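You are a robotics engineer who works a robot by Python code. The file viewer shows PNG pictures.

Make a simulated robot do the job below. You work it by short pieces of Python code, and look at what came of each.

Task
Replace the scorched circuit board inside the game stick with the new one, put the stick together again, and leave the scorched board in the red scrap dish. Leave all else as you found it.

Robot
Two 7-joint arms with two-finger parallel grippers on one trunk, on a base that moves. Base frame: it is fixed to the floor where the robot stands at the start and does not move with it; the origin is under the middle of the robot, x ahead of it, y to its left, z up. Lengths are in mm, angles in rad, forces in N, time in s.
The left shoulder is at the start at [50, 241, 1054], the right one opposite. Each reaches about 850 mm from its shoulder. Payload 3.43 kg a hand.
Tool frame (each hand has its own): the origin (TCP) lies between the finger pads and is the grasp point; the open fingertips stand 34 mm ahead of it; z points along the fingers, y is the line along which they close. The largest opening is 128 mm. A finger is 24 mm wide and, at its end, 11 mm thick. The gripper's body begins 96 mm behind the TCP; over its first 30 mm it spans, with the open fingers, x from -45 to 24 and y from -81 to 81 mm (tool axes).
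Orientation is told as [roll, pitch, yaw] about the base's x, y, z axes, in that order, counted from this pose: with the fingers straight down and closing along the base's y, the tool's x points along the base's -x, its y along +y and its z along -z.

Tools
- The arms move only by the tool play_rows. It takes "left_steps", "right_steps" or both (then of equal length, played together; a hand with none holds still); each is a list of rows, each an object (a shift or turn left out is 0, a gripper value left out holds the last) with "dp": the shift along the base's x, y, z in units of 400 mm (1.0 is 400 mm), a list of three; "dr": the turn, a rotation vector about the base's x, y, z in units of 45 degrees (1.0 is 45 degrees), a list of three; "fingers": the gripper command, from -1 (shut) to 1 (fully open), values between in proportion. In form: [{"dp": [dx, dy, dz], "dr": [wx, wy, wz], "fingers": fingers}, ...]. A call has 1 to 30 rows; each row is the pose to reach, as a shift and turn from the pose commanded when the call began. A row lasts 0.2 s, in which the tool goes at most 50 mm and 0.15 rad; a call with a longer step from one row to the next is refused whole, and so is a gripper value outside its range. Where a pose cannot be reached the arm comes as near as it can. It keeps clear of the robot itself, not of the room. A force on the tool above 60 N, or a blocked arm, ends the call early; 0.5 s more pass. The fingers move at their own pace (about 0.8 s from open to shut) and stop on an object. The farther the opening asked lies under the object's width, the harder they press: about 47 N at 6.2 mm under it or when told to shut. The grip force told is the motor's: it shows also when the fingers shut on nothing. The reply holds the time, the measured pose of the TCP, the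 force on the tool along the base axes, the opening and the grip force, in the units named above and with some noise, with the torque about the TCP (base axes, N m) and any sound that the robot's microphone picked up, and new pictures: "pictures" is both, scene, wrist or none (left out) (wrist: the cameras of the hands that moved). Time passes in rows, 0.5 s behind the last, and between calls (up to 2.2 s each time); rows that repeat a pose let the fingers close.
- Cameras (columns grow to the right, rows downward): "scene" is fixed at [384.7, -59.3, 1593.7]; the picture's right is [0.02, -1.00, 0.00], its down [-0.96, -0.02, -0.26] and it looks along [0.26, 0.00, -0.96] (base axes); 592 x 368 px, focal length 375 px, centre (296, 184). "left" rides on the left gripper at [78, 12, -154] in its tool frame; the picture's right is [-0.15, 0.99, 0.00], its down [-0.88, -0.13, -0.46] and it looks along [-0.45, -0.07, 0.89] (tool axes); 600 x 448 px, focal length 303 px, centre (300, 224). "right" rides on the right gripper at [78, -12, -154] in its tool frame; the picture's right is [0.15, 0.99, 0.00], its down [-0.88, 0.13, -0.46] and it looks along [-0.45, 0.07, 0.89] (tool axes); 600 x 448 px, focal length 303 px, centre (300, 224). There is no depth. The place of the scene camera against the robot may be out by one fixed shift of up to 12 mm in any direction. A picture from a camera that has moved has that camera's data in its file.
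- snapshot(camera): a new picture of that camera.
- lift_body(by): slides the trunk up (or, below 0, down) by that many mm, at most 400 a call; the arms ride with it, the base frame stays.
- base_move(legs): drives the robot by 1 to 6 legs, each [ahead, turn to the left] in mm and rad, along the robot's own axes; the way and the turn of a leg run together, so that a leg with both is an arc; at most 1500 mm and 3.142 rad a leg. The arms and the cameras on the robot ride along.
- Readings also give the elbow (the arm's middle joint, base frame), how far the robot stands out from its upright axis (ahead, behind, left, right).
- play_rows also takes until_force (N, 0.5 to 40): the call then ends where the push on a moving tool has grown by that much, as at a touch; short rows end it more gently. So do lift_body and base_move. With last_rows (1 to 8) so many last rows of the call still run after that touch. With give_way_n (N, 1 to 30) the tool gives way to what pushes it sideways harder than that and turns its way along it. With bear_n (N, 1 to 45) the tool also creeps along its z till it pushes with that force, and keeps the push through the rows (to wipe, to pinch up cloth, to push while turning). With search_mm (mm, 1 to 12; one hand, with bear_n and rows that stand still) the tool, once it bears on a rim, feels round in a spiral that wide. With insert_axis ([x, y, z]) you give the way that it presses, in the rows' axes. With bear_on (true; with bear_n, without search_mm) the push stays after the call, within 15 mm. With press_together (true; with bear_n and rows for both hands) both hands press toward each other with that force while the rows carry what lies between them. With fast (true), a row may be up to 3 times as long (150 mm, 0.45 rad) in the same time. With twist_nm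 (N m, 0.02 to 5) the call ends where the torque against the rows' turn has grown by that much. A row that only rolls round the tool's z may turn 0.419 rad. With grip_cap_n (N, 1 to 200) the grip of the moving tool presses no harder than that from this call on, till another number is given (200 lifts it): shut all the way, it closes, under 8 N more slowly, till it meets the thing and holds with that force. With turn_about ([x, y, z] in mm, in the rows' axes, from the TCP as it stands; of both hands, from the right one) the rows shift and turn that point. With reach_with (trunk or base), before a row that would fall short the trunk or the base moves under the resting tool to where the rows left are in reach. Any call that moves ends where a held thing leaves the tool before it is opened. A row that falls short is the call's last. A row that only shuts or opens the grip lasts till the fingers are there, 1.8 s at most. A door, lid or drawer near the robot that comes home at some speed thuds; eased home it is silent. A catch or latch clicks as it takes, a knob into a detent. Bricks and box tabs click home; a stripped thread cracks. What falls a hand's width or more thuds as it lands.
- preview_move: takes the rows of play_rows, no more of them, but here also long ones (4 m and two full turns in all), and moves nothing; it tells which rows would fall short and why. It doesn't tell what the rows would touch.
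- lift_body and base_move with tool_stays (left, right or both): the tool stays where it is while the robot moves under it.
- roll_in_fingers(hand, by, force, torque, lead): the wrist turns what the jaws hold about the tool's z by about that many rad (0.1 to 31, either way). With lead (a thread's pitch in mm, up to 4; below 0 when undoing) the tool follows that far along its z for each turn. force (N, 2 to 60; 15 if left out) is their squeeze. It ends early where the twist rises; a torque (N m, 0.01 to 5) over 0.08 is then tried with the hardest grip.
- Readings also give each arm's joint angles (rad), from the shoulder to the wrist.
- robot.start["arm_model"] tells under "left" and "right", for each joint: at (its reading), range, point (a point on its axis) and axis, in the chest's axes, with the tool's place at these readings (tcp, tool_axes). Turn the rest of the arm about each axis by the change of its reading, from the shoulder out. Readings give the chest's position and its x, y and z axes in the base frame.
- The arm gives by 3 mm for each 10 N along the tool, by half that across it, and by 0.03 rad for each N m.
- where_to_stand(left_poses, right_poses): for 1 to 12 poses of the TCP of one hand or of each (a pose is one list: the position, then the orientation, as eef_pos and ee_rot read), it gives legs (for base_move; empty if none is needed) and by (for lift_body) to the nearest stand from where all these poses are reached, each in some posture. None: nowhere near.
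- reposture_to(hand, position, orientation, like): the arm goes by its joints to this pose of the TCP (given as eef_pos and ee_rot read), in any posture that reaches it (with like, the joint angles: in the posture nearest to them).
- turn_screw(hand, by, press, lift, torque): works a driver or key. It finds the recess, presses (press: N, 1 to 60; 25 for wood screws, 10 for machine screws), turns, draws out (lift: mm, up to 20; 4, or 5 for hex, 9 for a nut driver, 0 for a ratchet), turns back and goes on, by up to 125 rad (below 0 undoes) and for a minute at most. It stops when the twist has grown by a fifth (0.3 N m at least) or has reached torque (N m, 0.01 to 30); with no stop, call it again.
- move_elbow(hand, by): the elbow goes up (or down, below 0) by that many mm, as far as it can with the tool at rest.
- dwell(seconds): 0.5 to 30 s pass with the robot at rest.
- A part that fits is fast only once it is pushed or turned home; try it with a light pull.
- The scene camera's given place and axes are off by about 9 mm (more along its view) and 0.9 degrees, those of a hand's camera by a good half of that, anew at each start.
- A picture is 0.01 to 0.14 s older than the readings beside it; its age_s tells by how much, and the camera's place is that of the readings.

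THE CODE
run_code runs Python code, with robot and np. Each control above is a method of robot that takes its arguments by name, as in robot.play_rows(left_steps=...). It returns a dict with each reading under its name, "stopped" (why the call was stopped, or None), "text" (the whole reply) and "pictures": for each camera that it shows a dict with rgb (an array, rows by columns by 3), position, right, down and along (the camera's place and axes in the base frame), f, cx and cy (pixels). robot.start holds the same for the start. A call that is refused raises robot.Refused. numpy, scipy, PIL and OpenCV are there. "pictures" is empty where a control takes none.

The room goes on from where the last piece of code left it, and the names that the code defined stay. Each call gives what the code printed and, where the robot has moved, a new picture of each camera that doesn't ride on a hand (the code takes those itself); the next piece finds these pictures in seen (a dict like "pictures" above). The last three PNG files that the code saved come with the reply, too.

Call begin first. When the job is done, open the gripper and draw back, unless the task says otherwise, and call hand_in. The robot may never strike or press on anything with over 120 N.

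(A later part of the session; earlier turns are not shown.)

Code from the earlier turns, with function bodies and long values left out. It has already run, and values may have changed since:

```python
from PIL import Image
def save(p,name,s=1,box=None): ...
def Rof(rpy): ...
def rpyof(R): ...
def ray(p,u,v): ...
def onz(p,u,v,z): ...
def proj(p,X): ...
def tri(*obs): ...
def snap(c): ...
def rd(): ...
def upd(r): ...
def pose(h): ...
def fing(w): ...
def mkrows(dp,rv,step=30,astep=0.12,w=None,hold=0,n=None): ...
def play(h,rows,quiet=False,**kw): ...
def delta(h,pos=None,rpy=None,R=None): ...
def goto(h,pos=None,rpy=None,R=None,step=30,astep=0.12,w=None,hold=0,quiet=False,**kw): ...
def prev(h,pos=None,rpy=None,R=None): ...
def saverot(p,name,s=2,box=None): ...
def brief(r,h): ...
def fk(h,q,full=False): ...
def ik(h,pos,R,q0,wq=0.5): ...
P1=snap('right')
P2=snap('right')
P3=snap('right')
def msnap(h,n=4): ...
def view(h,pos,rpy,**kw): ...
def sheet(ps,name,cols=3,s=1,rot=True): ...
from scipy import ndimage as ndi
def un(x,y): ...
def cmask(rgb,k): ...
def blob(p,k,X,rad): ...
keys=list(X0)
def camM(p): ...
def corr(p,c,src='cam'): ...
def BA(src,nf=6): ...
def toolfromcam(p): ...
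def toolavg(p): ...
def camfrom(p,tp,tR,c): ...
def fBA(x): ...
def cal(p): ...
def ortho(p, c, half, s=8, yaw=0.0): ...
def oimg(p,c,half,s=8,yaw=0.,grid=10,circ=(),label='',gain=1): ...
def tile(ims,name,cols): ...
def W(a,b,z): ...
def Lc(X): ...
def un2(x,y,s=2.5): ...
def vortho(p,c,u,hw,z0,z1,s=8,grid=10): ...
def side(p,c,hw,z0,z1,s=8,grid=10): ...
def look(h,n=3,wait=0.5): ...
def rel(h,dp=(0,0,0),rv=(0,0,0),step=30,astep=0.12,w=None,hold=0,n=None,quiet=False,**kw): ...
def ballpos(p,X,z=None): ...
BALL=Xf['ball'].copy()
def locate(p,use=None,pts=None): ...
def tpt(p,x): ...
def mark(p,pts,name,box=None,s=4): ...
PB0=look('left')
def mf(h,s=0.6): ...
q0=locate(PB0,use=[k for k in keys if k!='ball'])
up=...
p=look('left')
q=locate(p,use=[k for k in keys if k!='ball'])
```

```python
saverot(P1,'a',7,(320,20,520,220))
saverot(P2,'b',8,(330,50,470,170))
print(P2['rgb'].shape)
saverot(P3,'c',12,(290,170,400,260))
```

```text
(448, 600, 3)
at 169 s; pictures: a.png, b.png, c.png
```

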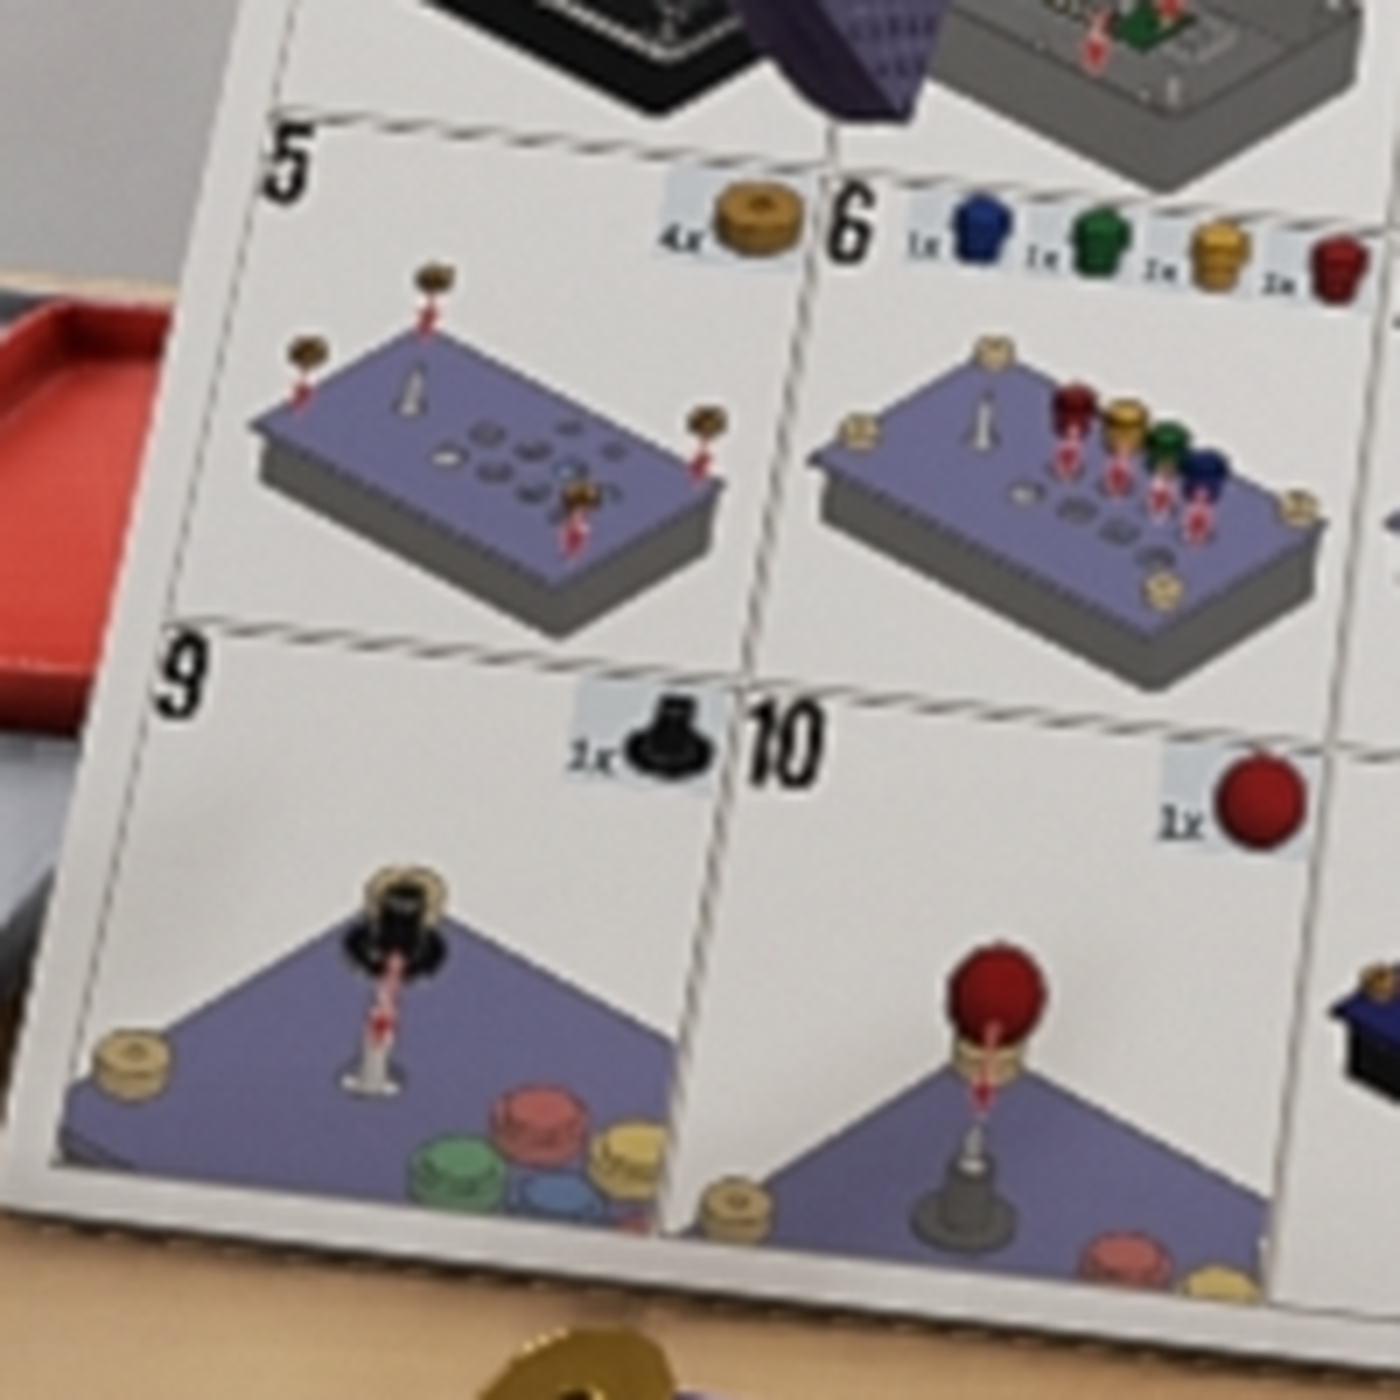

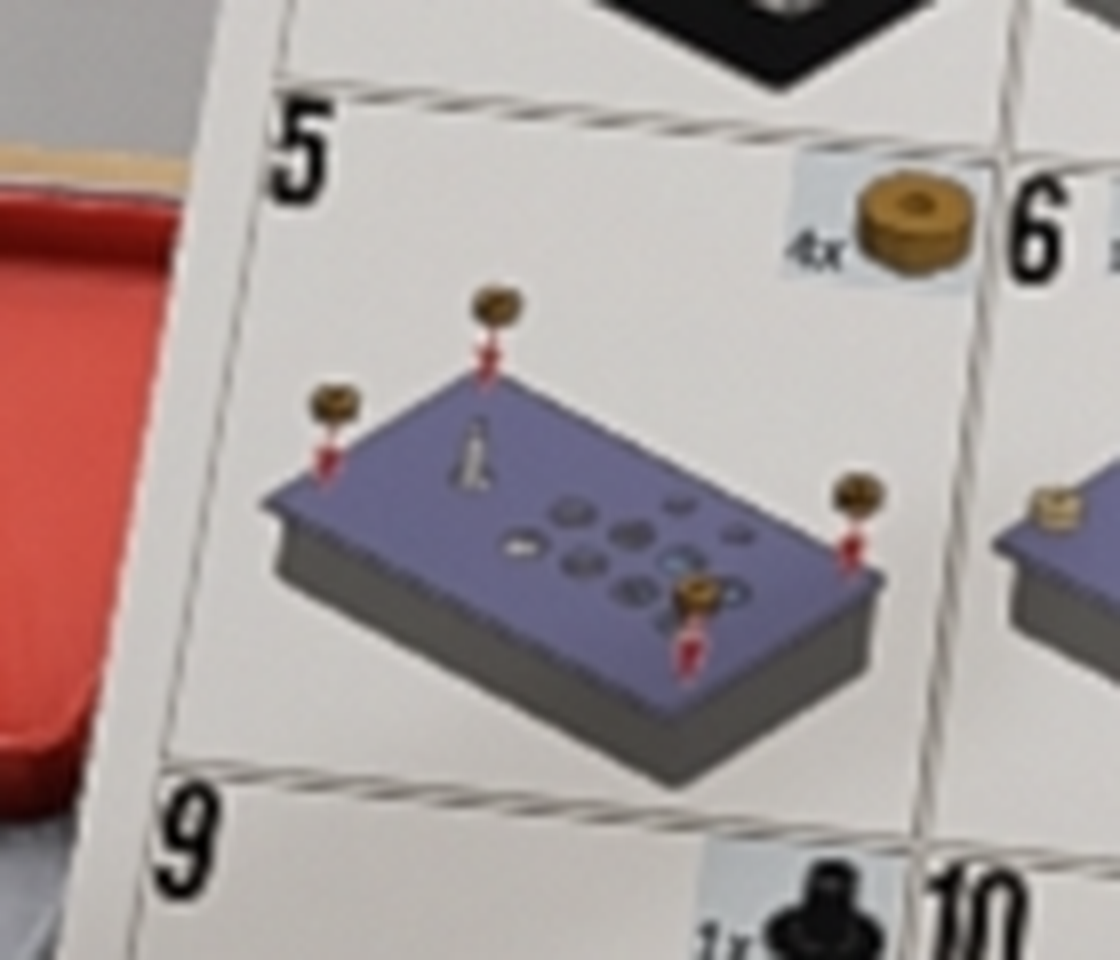

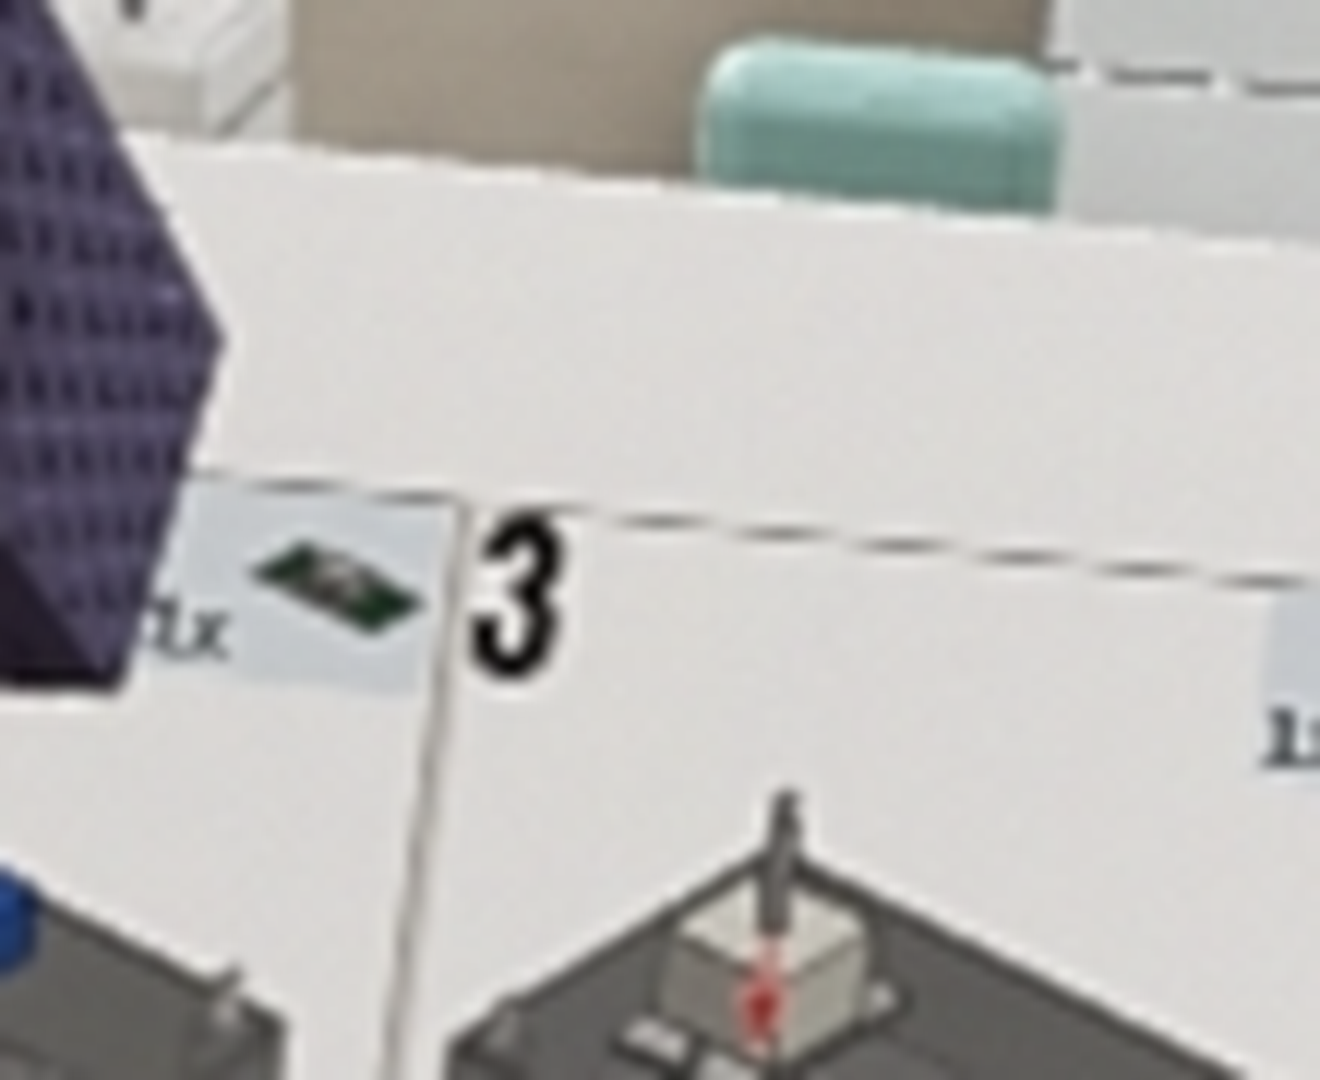

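```python
def mm(h,k=3):
    Ms=[];Fs=[]
    for i in range(k):
        r=upd(robot.dwell(seconds=0.5));Ms.append(r[h+'_moment']);Fs.append(r[h+'_mean force'])
    print('   F',np.mean(Fs,0),'M',np.round(np.mean(Ms,0),3),'yaw',r[h+'_ee_rot'][2],'z',r[h+'_eef_pos'][2],'q7',r[h+'_joint angles'][6]);return np.mean(Fs,0),np.mean(Ms,0)
for i in range(8):
    r=rel('left',rv=[0,0,0.015],n=1,quiet=True); f,m=mm('left',2)
    if abs(m[2])>0.3: break
p=look('left');q=locate(p,use=[k for k in keys if k!='ball'])
```

```text
F [0.55 0.02 0.11] M [ 0.03 -0.02 -0.04] yaw 0.956 z 859.4 q7 -1.009
   F [ 0.03 -0.7  -0.27] M [ 0.02  0.   -0.02] yaw 0.971 z 859.4 q7 -0.993
   F [ 0.35 -0.17  0.05] M [-0.03 -0.01 -0.13] yaw 0.98 z 859.4 q7 -0.984
   F [-0.06 -0.41  0.23] M [-0.01 -0.01 -0.28] yaw 0.994 z 859.4 q7 -0.97
   F [-2.1   0.05  2.43] M [ 0.04  0.06 -0.31] yaw 1.009 z 859.4 q7 -0.958
locate ['b1', 'wh', 'y1', 'g1', 'g2', 'r1', 'r2'] corr [ 0.08 -0.64 -0.33  0.13  0.19 -1.15] rms 0.24913659182747386 T [564.57  67.29 859.37]
at 177 s; pictures: scene
```

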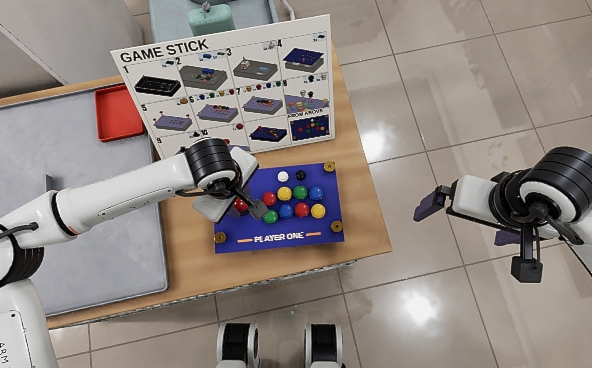

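```python
pn=look('left',n=12)
def crop(p,box,s,gain=1,ch=None):
    a=np.asarray(p['rgb'])[box[1]:box[3],box[0]:box[2]].astype(float)
    if ch is not None:
        a=a[...,ch];a=ndi.gaussian_filter(a,0.7)/ (ndi.gaussian_filter(a,4)+5);a=np.repeat(((a-1)*1500+160)[...,None],3,2)
    else: a=255*(a/255)**(1/gain)
    im=Image.fromarray(a.clip(0,255).astype(np.uint8));return im.resize((int(im.width*s),int(im.height*s)),Image.BICUBIC).rotate(180)
bx=(268,178,332,242)
tile([crop(PB0,bx,9),crop(pn,bx,9),crop(PB0,bx,9,ch=0),crop(pn,bx,9,ch=0)],'a',2)
```

```text
at 178 s; pictures: scene, a.png
```

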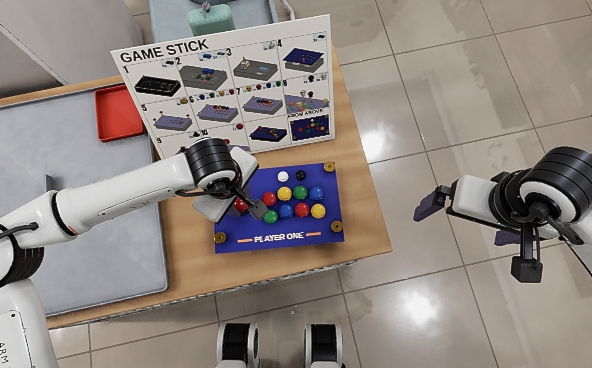

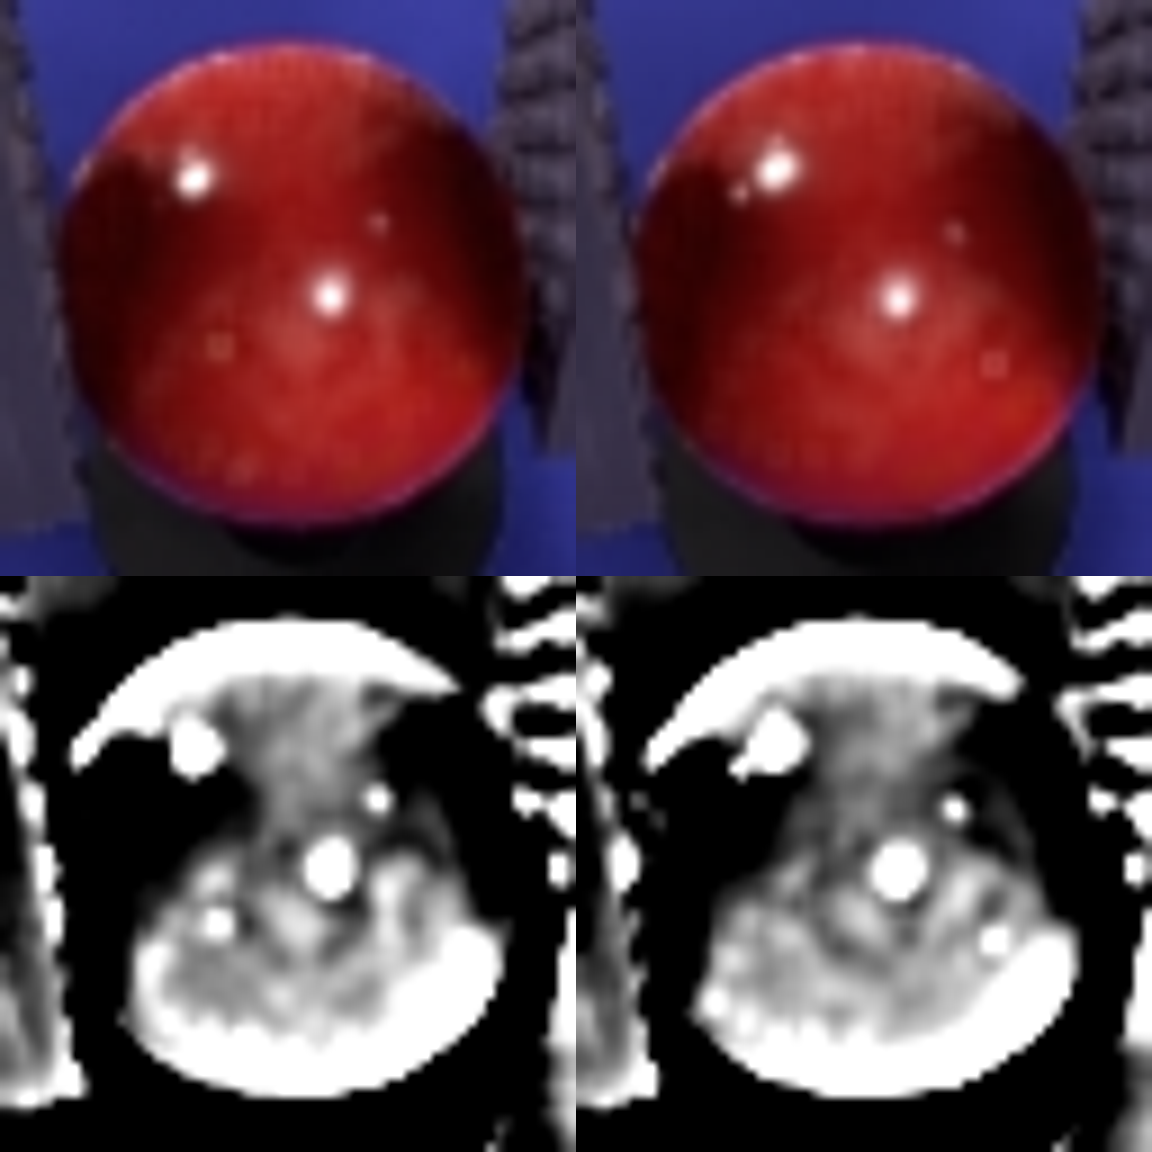

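```python
for i in range(6):
    r=rel('left',rv=[0,0,0.03],n=2,quiet=True); f,m=mm('left',2)
    if abs(m[2])>0.45: break
p=look('left');q=locate(p,use=[k for k in keys if k!='ball'])
```

```text
F [-0.59 -0.89  2.65] M [ 0.03  0.02 -0.28] yaw 1.036 z 859.4 q7 -0.93
   F [ 0.35 -1.48  2.38] M [-0.08  0.01 -0.27] yaw 1.07 z 859.4 q7 -0.895
   F [ 0.78 -0.89  2.87] M [ 0.    0.01 -0.24] yaw 1.098 z 859.4 q7 -0.866
   F [ 0.33 -1.03  2.76] M [-0.01  0.04 -0.21] yaw 1.126 z 859.4 q7 -0.84
   F [ 0.26 -1.15  3.03] M [-0.01  0.02 -0.2 ] yaw 1.162 z 859.4 q7 -0.803
   F [ 0.41 -0.65  3.03] M [-0.01  0.02 -0.19] yaw 1.195 z 859.4 q7 -0.771
locate ['b1', 'wh', 'y1', 'g1', 'g2', 'r1'] corr [-0.31  0.41 -0.25  0.28  0.19 -0.79] rms 0.1761027151239431 T [564.48  67.54 858.86]
at 188 s; pictures: scene
```

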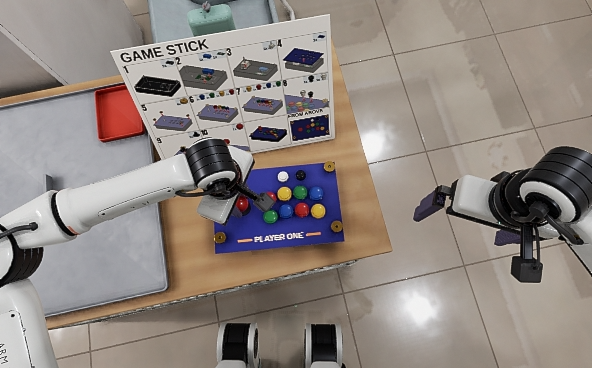

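```python
turned=0.29
for i in range(3):
    r=rel('left',rv=[0,0,0.15],n=3,quiet=True); turned+=.15; f,m=mm('left',2)
for i in range(5):
    dz=0.1+np.clip((f[2]-0.5)*0.2,-0.3,0.6)
    r=rel('left',[0,0,dz],rv=[0,0,0.6],astep=0.15,quiet=True,twist_nm=0.3); turned+=.6; print(dz,r['stopped']); f,m=mm('left',2)
p=look('left');q=locate(p,use=[k for k in keys if k!='ball']);saverot(p,'a',2)
```

```text
F [ 0.2  -0.47  3.24] M [-0.01  0.   -0.07] yaw 1.343 z 859.4 q7 -0.625
   F [ 0.32 -0.46  3.15] M [-0.01 -0.01 -0.04] yaw 1.495 z 859.4 q7 -0.473
   F [ 0.52 -0.82  2.94] M [ 0.01  0.   -0.04] yaw 1.646 z 859.4 q7 -0.325
0.5880000000000001 None
   F [ 0.07 -0.31 -0.15] M [0.03 0.01 0.03] yaw 2.242 z 859.5 q7 0.265
-0.031 None
   F [ 0.05 -1.62 -0.16] M [-0.15 -0.01 -0.03] yaw 2.844 z 859.7 q7 0.86
-0.032 None
   F [-0.08 -1.52  1.29] M [-0.12 -0.04  0.01] yaw -2.834 z 859.7 q7 1.452
0.259 None
   F [-0.38 -0.42 -0.14] M [-0.03  0.01  0.03] yaw -2.239 z 859.8 q7 2.028
-0.027999999999999997 None
   F [ 0.04  0.26 -0.15] M [-0.01  0.01  0.03] yaw -1.634 z 859.9 q7 2.613
locate ['b1'] corr [-0.65  1.2  -0.01  0.01  0.   -0.08] rms 0.0002631953165206369 T [563.23  67.42 859.93]
at 205 s; pictures: scene, a.png
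```

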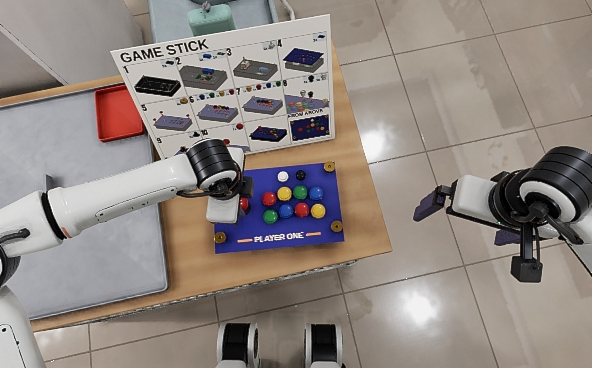

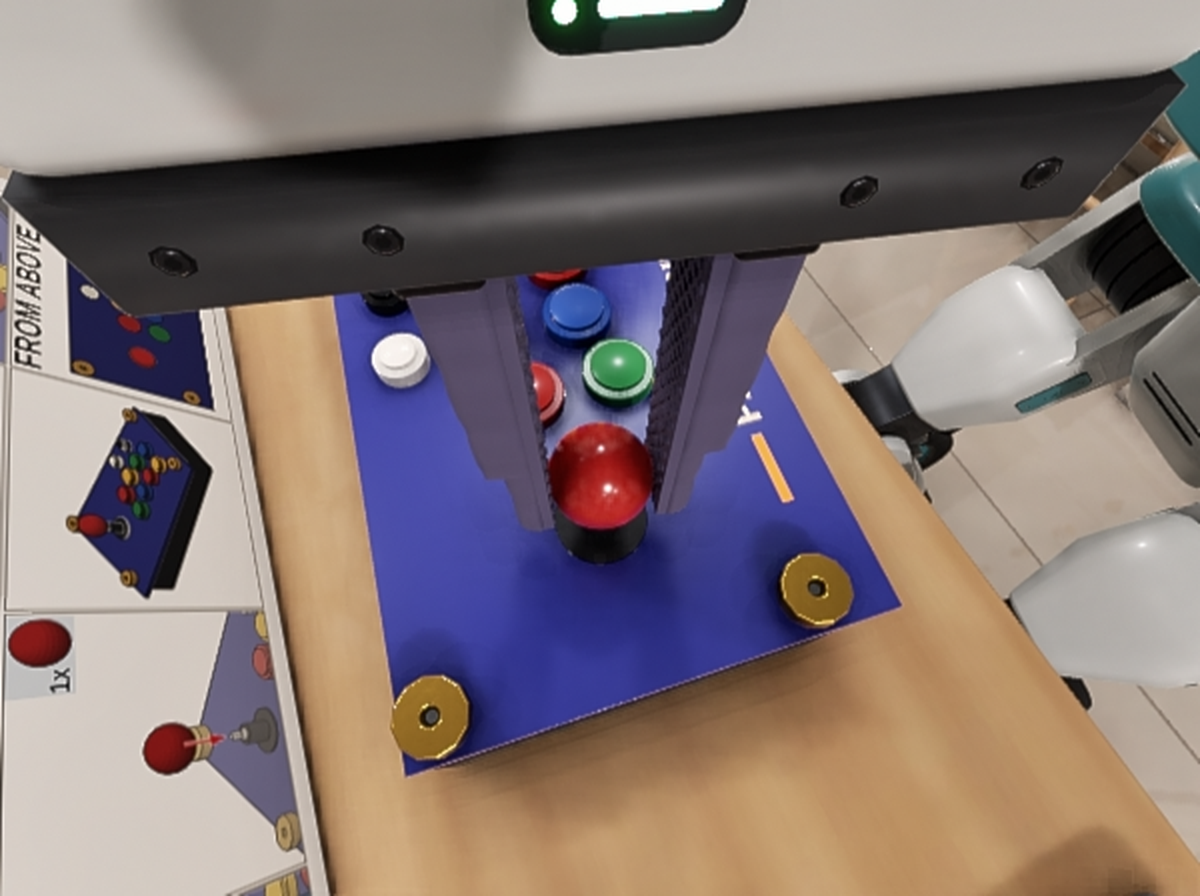

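```python
def grip(h,w=0,cap=None,hold=5,quiet=True):
    kw={} if cap is None else {'grip_cap_n':cap}
    return rel(h,w=w,n=1,hold=hold,quiet=quiet,**kw)
def spin(h,ang,dz=0,astep=0.15,**kw):
    n=int(np.ceil(abs(ang)/astep));k=int(np.ceil(n/30))
    for j in range(k):
        r=rel(h,[0,0,dz/k],[0,0,ang/k],astep=astep,quiet=True,**kw)
        if r['stopped'] or 'out of reach' in r['text']: brief(r,h); break
    return r
def level(h,q):
    z=q['TR'][:,2]; return np.cross(z,[0,0,-1.])
grip('left',46)
spin('left',-3.7,astep=0.4)
p=look('left');q=locate(p,use=[k for k in keys if k!='ball']);print(ballpos(q,BALL+[0,0,.6]),level('left',q),rd()['left_joint angles'])
```

```text
locate ['b1', 'wh', 'y1', 'g1', 'g2', 'r1', 'r2'] corr [ 0.43 -0.02 -1.24  0.27  0.12  0.87] rms 0.1294775080946261 T [564.95  68.46 859.17]
(array([564.02,  67.01, 838.18]), np.float64(887.5851434010402)) [0. 0. 0.] [1.798, 0.382, -1.735, 1.587, -1.361, 1.487, -1.016]
at 210 s; pictures: scene
```

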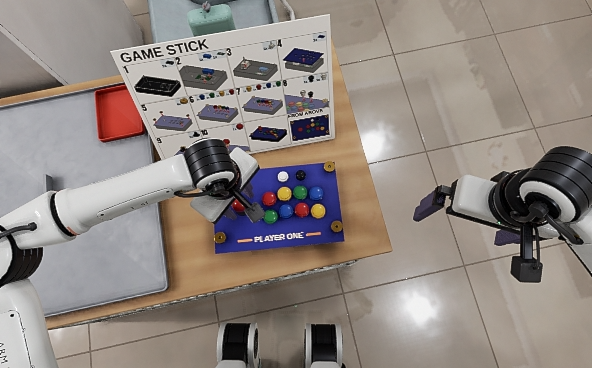

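```python
NB=[k for k in keys if k!='ball']
print(level('left',q)*1000)
r=rel('left',np.r_[(BALL-q['T'])[:2],0],rv=level('left',q),n=1,quiet=True)
p=look('left');q=locate(p,use=NB);print(level('left',q)*1000)
def ballstroke():
    global turned
    spin('left',-1.5,astep=0.4)
    grip('left',0,20); mm('left',1)
    spin('left',5.2,0.83,astep=0.2*0.7); turned+=5.2
    mm('left',1)
    rel('left',[0,0,3],n=2,quiet=True); f,m=mm('left',3)
    print('turned',turned,'load',f[2])
    return f[2]
f=ballstroke()
```

```text
[2.79 1.07 0.  ]
locate ['b1', 'wh', 'y1', 'g1', 'g2', 'r1', 'r2'] corr [ 0.64 -0.33 -0.79  0.26  0.16 -0.79] rms 0.14016669182077646 T [563.99  67.48 859.24]
[2.94 1.53 0.  ]
   F [ 0.34 -0.06 -0.17] M [-0.03 -0.03 -0.02] yaw -0.553 z 859.7 q7 -2.501
   F [0.04 0.44 0.19] M [-0.03 -0.02  0.06] yaw -1.639 z 862.8 q7 2.611
   F [-0.33  0.05 -1.7 ] M [-0.01  0.01 -0.01] yaw -1.641 z 863.7 q7 2.608
turned 8.940000000000001 load -1.6966666666666665
at 226 s; pictures: scene
```

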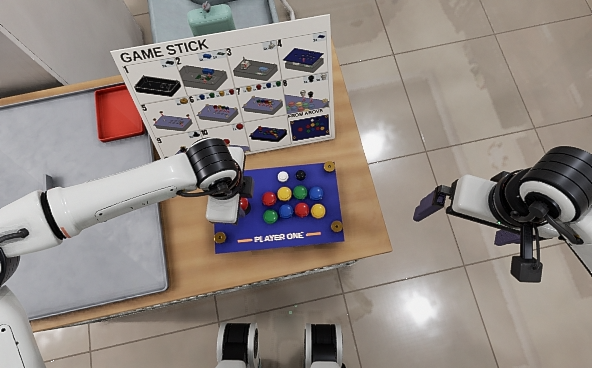

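```python
def setdown_lever():
    rel('left',[0,0,-3],n=3,quiet=True); f,m=mm('left',1)
    for i in range(4):
        if f[2]>-0.8: break
        rel('left',[0,0,-0.5],n=1,quiet=True); f,m=mm('left',1)
def recentre():
    grip('left',46); spin('left',-3.7,astep=0.4)
    p=look('left');q=locate(p,use=NB)
    zt=859.2+turned/6.283
    d=np.r_[(BALL-q['T'])[:2],zt-q['T'][2]]
    if np.linalg.norm(d)>0.5: rel('left',d,n=1,quiet=True)
for k in range(3):
    setdown_lever(); recentre(); f=ballstroke()
    if f>-1.0: break
```

```text
F [-0.1   0.12 -1.27] M [0.02 0.   0.  ] yaw -1.641 z 861.2 q7 2.609
   F [0.01 0.63 0.09] M [-0.02  0.03  0.  ] yaw -1.641 z 861.2 q7 2.609
locate ['b1', 'wh', 'y1', 'g1', 'g2', 'r1', 'r2'] corr [ 0.19  0.09 -0.96  0.31  0.06 -0.62] rms 0.13626357255234045 T [563.93  66.68 859.73]
   F [0.17 0.54 0.03] M [-0.01  0.01  0.02] yaw -0.553 z 862.5 q7 -2.501
   F [-0.37  0.07 -0.05] M [ 0.01 -0.01  0.02] yaw -1.635 z 862.6 q7 2.615
   F [ 0.2  -0.08 -1.72] M [ 0.    0.01 -0.  ] yaw -1.637 z 864.4 q7 2.611
turned 14.14 load -1.72
   F [ 0.21  0.02 -0.15] M [-0.02  0.01  0.  ] yaw -1.637 z 862.9 q7 2.613
locate ['b1', 'wh', 'y1', 'g1', 'g2', 'r1', 'r2'] corr [ 0.37 -0.07 -1.09  0.3   0.18 -0.94] rms 0.16162343108644472 T [564.32  68.02 861.73]
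   F [-0.53 -0.46  0.03] M [ 0.    0.01 -0.02] yaw -0.556 z 862.2 q7 -2.503
   F [ 0.17 -0.37  0.17] M [-0.02  0.    0.05] yaw -1.636 z 863.2 q7 2.615
   F [-0.07 -0.05 -1.67] M [ 0.03 -0.01 -0.  ] yaw -1.637 z 866.2 q7 2.611
turned 19.34 load -1.6733333333333336
   F [-0.31  0.05  0.03] M [-0.01  0.   -0.02] yaw -1.637 z 862.7 q7 2.613
locate ['b1', 'wh', 'y1', 'g1', 'g2', 'r1', 'r2'] corr [-0.52  0.13 -0.83  0.31  0.22 -1.81] rms 0.17575446097894978 T [564.03  67.61 862.25]
   F [-0.13  0.02 -0.01] M [-0.02  0.04 -0.02] yaw -0.556 z 862.5 q7 -2.505
   F [0.36 0.05 0.08] M [ 0.02 -0.03  0.03] yaw -1.636 z 863.0 q7 2.616
   F [-0.18  0.13 -1.87] M [-0.02 -0.01 -0.  ] yaw -1.638 z 866.6 q7 2.613
turned 24.54 load -1.8733333333333333
at 291 s; pictures: scene
```

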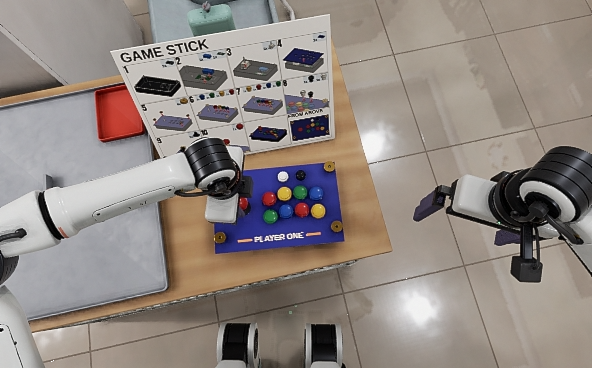

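```python
for k in range(5):
    setdown_lever(); recentre(); f=ballstroke()
    if f>-1.0: break
p=look('left');saverot(p,'a',5,(200,130,400,280))
```

```text
F [ 0.   -0.35 -0.15] M [ 0.02  0.   -0.01] yaw -1.638 z 863.8 q7 2.615
locate ['b1', 'wh', 'y1', 'g1', 'g2', 'r1', 'r2'] corr [ 0.25 -0.29 -0.22  0.24  0.1  -0.49] rms 0.18226720601228766 T [564.33  67.71 863.2 ]
   F [0.35 0.48 0.02] M [-0.01  0.04 -0.02] yaw -0.549 z 863.6 q7 -2.501
   F [ 0.55 -0.16  0.1 ] M [-0.04  0.02  0.  ] yaw -1.636 z 864.8 q7 2.616
   F [-0.22  0.02 -1.41] M [-0.02  0.02 -0.  ] yaw -1.638 z 867.1 q7 2.615
turned 29.74 load -1.4066666666666665
   F [ 0.38 -0.28 -0.13] M [-0.02 -0.02  0.02] yaw -1.638 z 866.0 q7 2.615
locate ['b1', 'wh', 'y1', 'g1', 'g2', 'r1', 'r2'] corr [ 0.74  0.38 -0.43  0.19  0.08  0.01] rms 0.13245840685771837 T [563.88  67.33 863.04]
   F [ 0.04 -0.18 -0.13] M [-0.03  0.03  0.02] yaw -0.546 z 866.0 q7 -2.498
   F [ 0.48 -0.27 -0.37] M [ 0.02 -0.02  0.01] yaw -1.638 z 866.3 q7 2.621
   F [ 0.14  0.11 -0.15] M [ 0.    0.   -0.01] yaw -1.638 z 869.1 q7 2.62
turned 34.94 load -0.1466666666666667
at 334 s; pictures: scene, a.png
```

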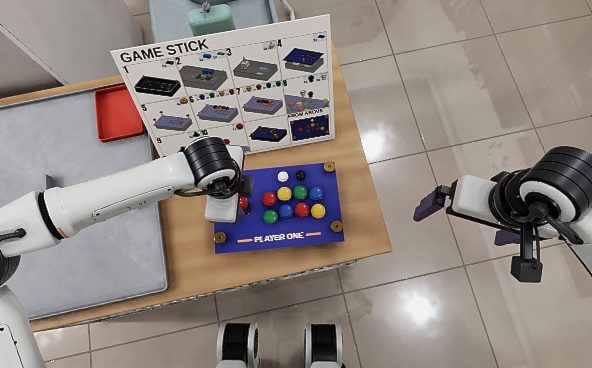

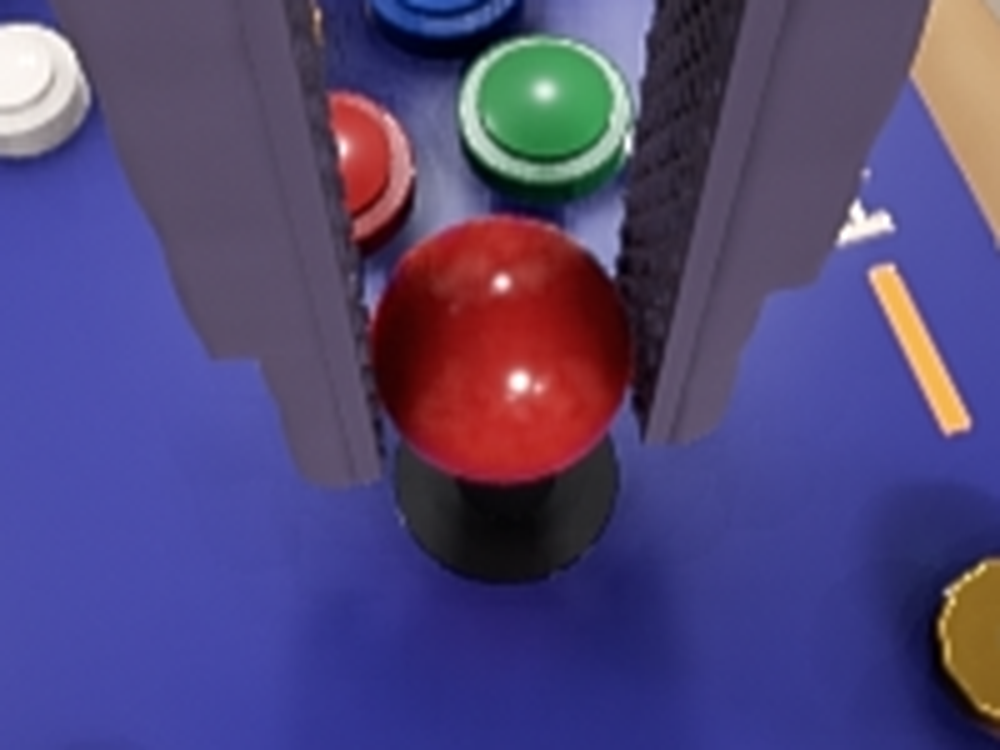

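```python
r=rel('left',[0,0,10],step=2,until_force=1.5)
r=rel('left',[0,0,30],step=10)
spin('left',-3.7,astep=0.3)
PBH=look('left');q=locate(PBH,use=NB);saverot(PBH,'a',5,(200,110,400,280))
prev('right',[560,-230,880],[0.9,0,0.0])
prev('right',[560,-150,900],[0,-0.5,1.3])
```

```text
left pos [565.4, 66.9, 879.5] rot [0.004, 0.002, -1.638] F [-0.2, 0.0, -0.4] M [0.01, 0.01, 0.0] w 33.5 g 18.2 stop None t 335.5
left pos [565.2, 66.8, 909.2] rot [0.004, 0.0, -1.638] F [-0.2, 0.4, -0.2] M [-0.02, 0.04, 0.01] w 33.5 g 17.9 stop None t 336.5
locate ['b1', 'wh', 'y1', 'g1', 'g2', 'r1', 'r2'] corr [-0.05 -0.38 -0.31  0.16  0.15 -1.15] rms 0.1532630813185797 T [564.23  67.62 908.87]
every row is in reach
right hand would fall short: row 9, 10, 11, 12 (row 9: joint 7 at its end (1 is at the shoulder); short by 7.0 mm and 0.052 rad; another posture of the arm reaches the last pose; with reach_with the robot looks for a place from which the rows are in reach)
at 340 s; pictures: scene, a.png
```

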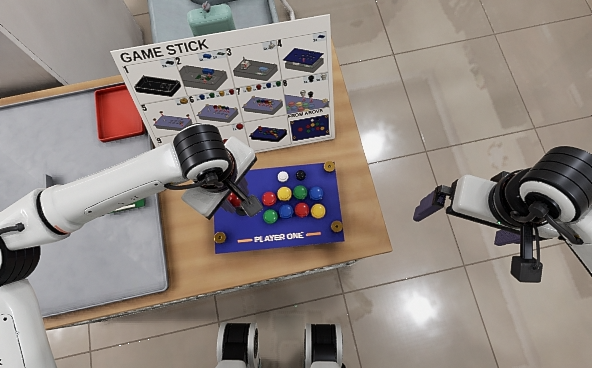

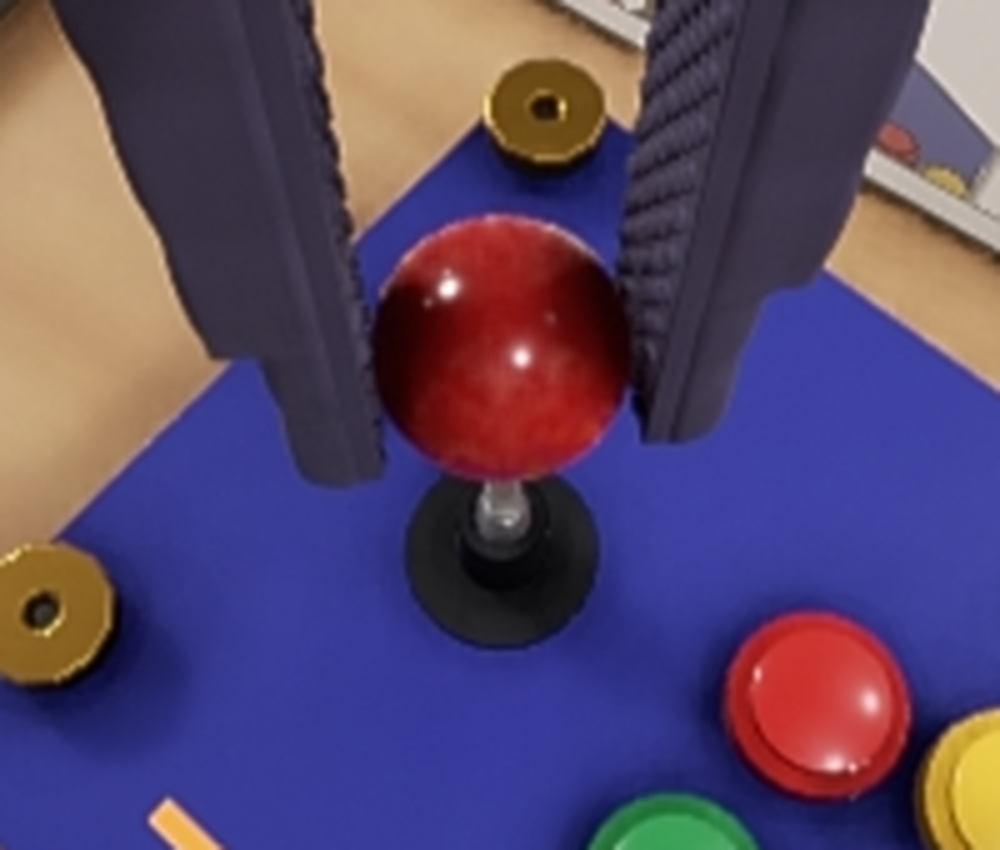

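```python
r=goto('left',[564,67,1010],[0,0,0.94])
r=goto('right',[540,-250,950],[0.7,0,0.0])
prev('right',[560,-60,920],[1.5,0,0.0])
```

```text
left pos [564.4, 67.9, 1010.1] rot [0.005, -0.002, 0.933] F [-0.1, 0.3, 0.0] M [0.0, 0.02, 0.02] w 33.5 g 17.5 stop None t 341.2
right pos [540.1, -250.3, 949.8] rot [0.702, 0.003, -0.004] F [0.2, 0.9, -0.4] M [-0.01, 0.02, -0.01] w 128.1 g 0.0 stop None t 343.0
every row is in reach
at 343 s; pictures: scene
```

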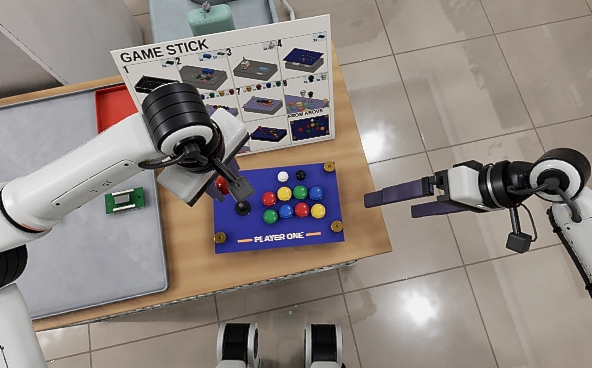

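```python
p=view('right',[560,-60,930],[1.45,0,0.0]);PS=cal(p)
Image.fromarray(p['rgb'].astype(np.uint8)).resize((1500,1120),Image.LANCZOS).rotate(90,expand=True).save('a.png')
bc=pose('left')[0]-[0,0,21.6]
tile([side(PS,bc,30,bc[2]-30,bc[2]+30,10),side(PS,BALL,30,785,845,10)],'b',2)
```

```text
right pos [559.9, -59.6, 930.8] rot [1.446, -0.001, -0.004] F [-0.7, 0.0, -0.3] M [-0.02, -0.01, -0.01] w 128.1 g 0.0 stop None t 345.0
at 346 s; pictures: scene, a.png, b.png
```

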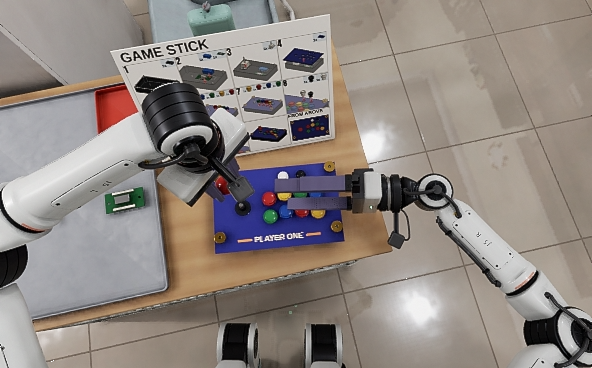

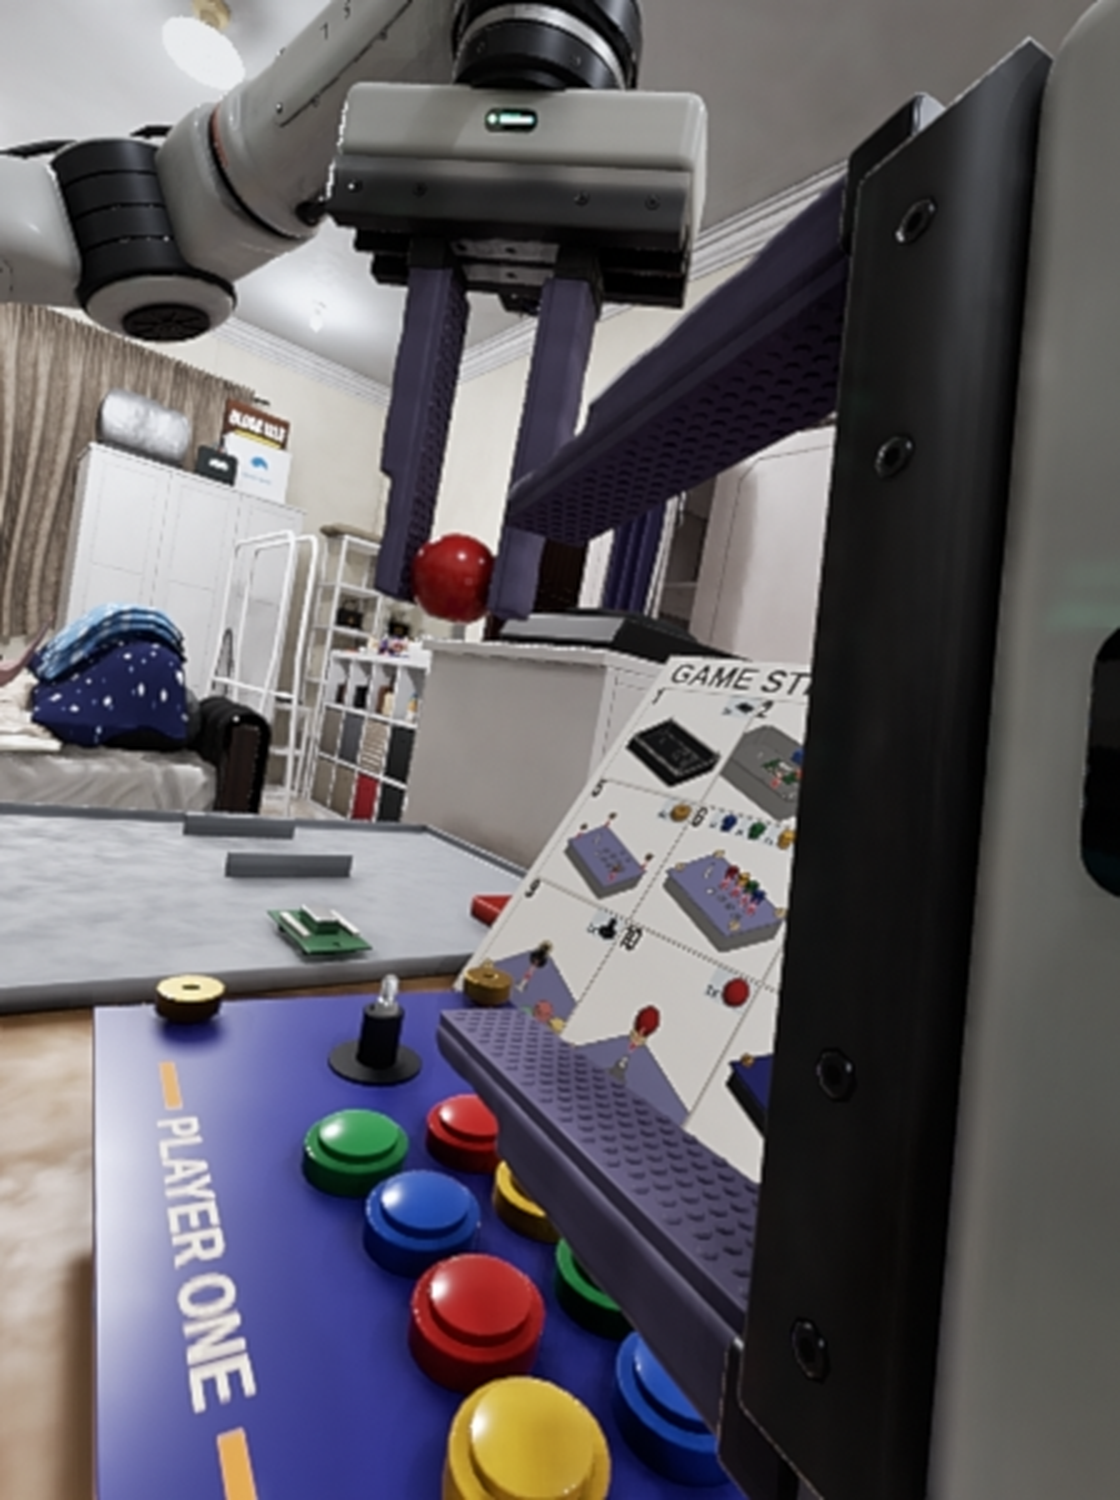

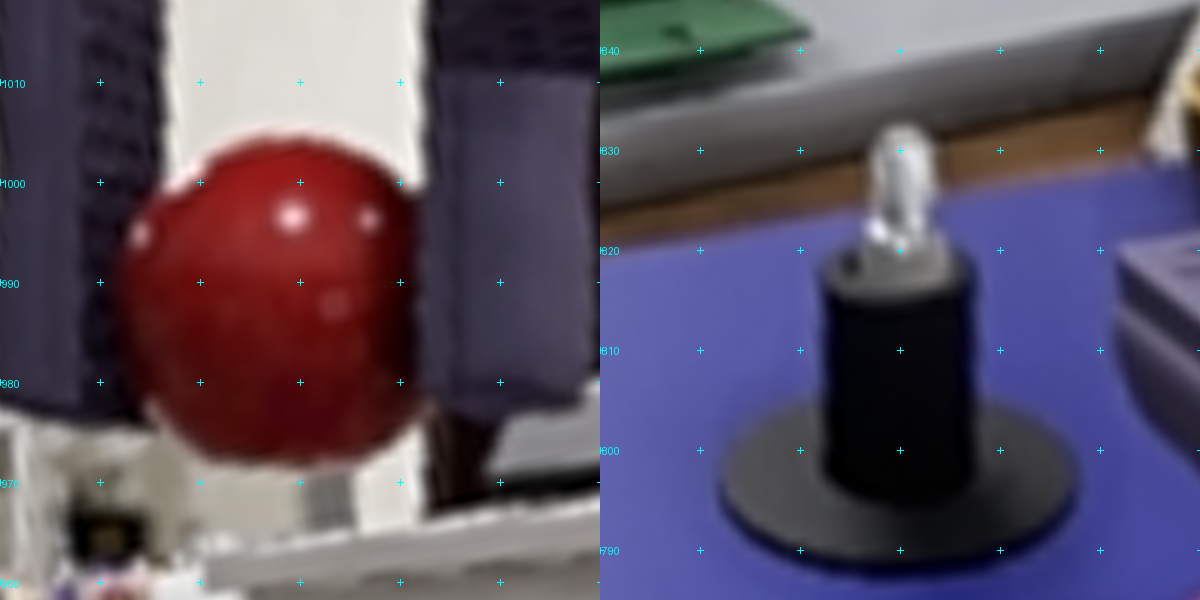

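```python
r=goto('right',[540,-250,950],[0.7,0,0.0]);r=goto('right',[500,-330,1000],[0,0,-0.6])
r=goto('left',[480,470,920],[0,0,0.94])
p=look('left');saverot(p,'a',2)
r=goto('left',[480,470,800],[0,0,0.94],step=20,until_force=3)
def touch(h,dist,F=1.5,step=0.8,d=(0,0,-1),**kw):
    return rel(h,np.array(d,float)*dist,step=max(step,dist/30),until_force=F,**kw)
r=touch('left',26,1.5,0.9); mm('left',2)
```

```text
right pos [541.2, -252.5, 949.4] rot [0.704, -0.001, 0.005] F [1.0, 0.5, -0.3] M [-0.02, -0.01, -0.02] w 128.1 g 0.1 stop None t 347.5
right pos [499.6, -328.2, 999.8] rot [-0.001, -0.002, -0.602] F [-0.3, 0.7, -0.2] M [-0.05, 0.06, -0.02] w 128.1 g 0.0 stop None t 349.6
left pos [479.1, 470.2, 919.9] rot [0.002, 0.002, 0.94] F [0.4, 0.2, -0.2] M [0.08, 0.01, 0.02] w 33.5 g 17.7 stop None t 353.0
left pos [479.9, 468.7, 800.9] rot [-0.003, -0.002, 0.941] F [0.0, 0.0, -1.2] M [-0.01, 0.03, 0.02] w 33.5 g 18.2 stop None t 358.7
left pos [481.3, 470.0, 783.6] rot [-0.003, -0.002, 0.941] F [-1.0, -0.5, 0.4] M [0.01, -0.02, 0.0] w 33.5 g 17.9 stop stopped in row 22 (left hand): the force on the tool changed by as much as was asked; the commanded pose now lies on the row's line, as far along as the tool got t 363.6
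   >> stopped in row 22 (left hand): the force on the tool changed by as much as was asked; the commanded pose now lies on the row's line, as far along as the tool got
   F [ 0.14 -0.07  0.02] M [-0.01 -0.01  0.01] yaw 0.941 z 783.6 q7 -1.869
at 365 s; pictures: scene, a.png
```

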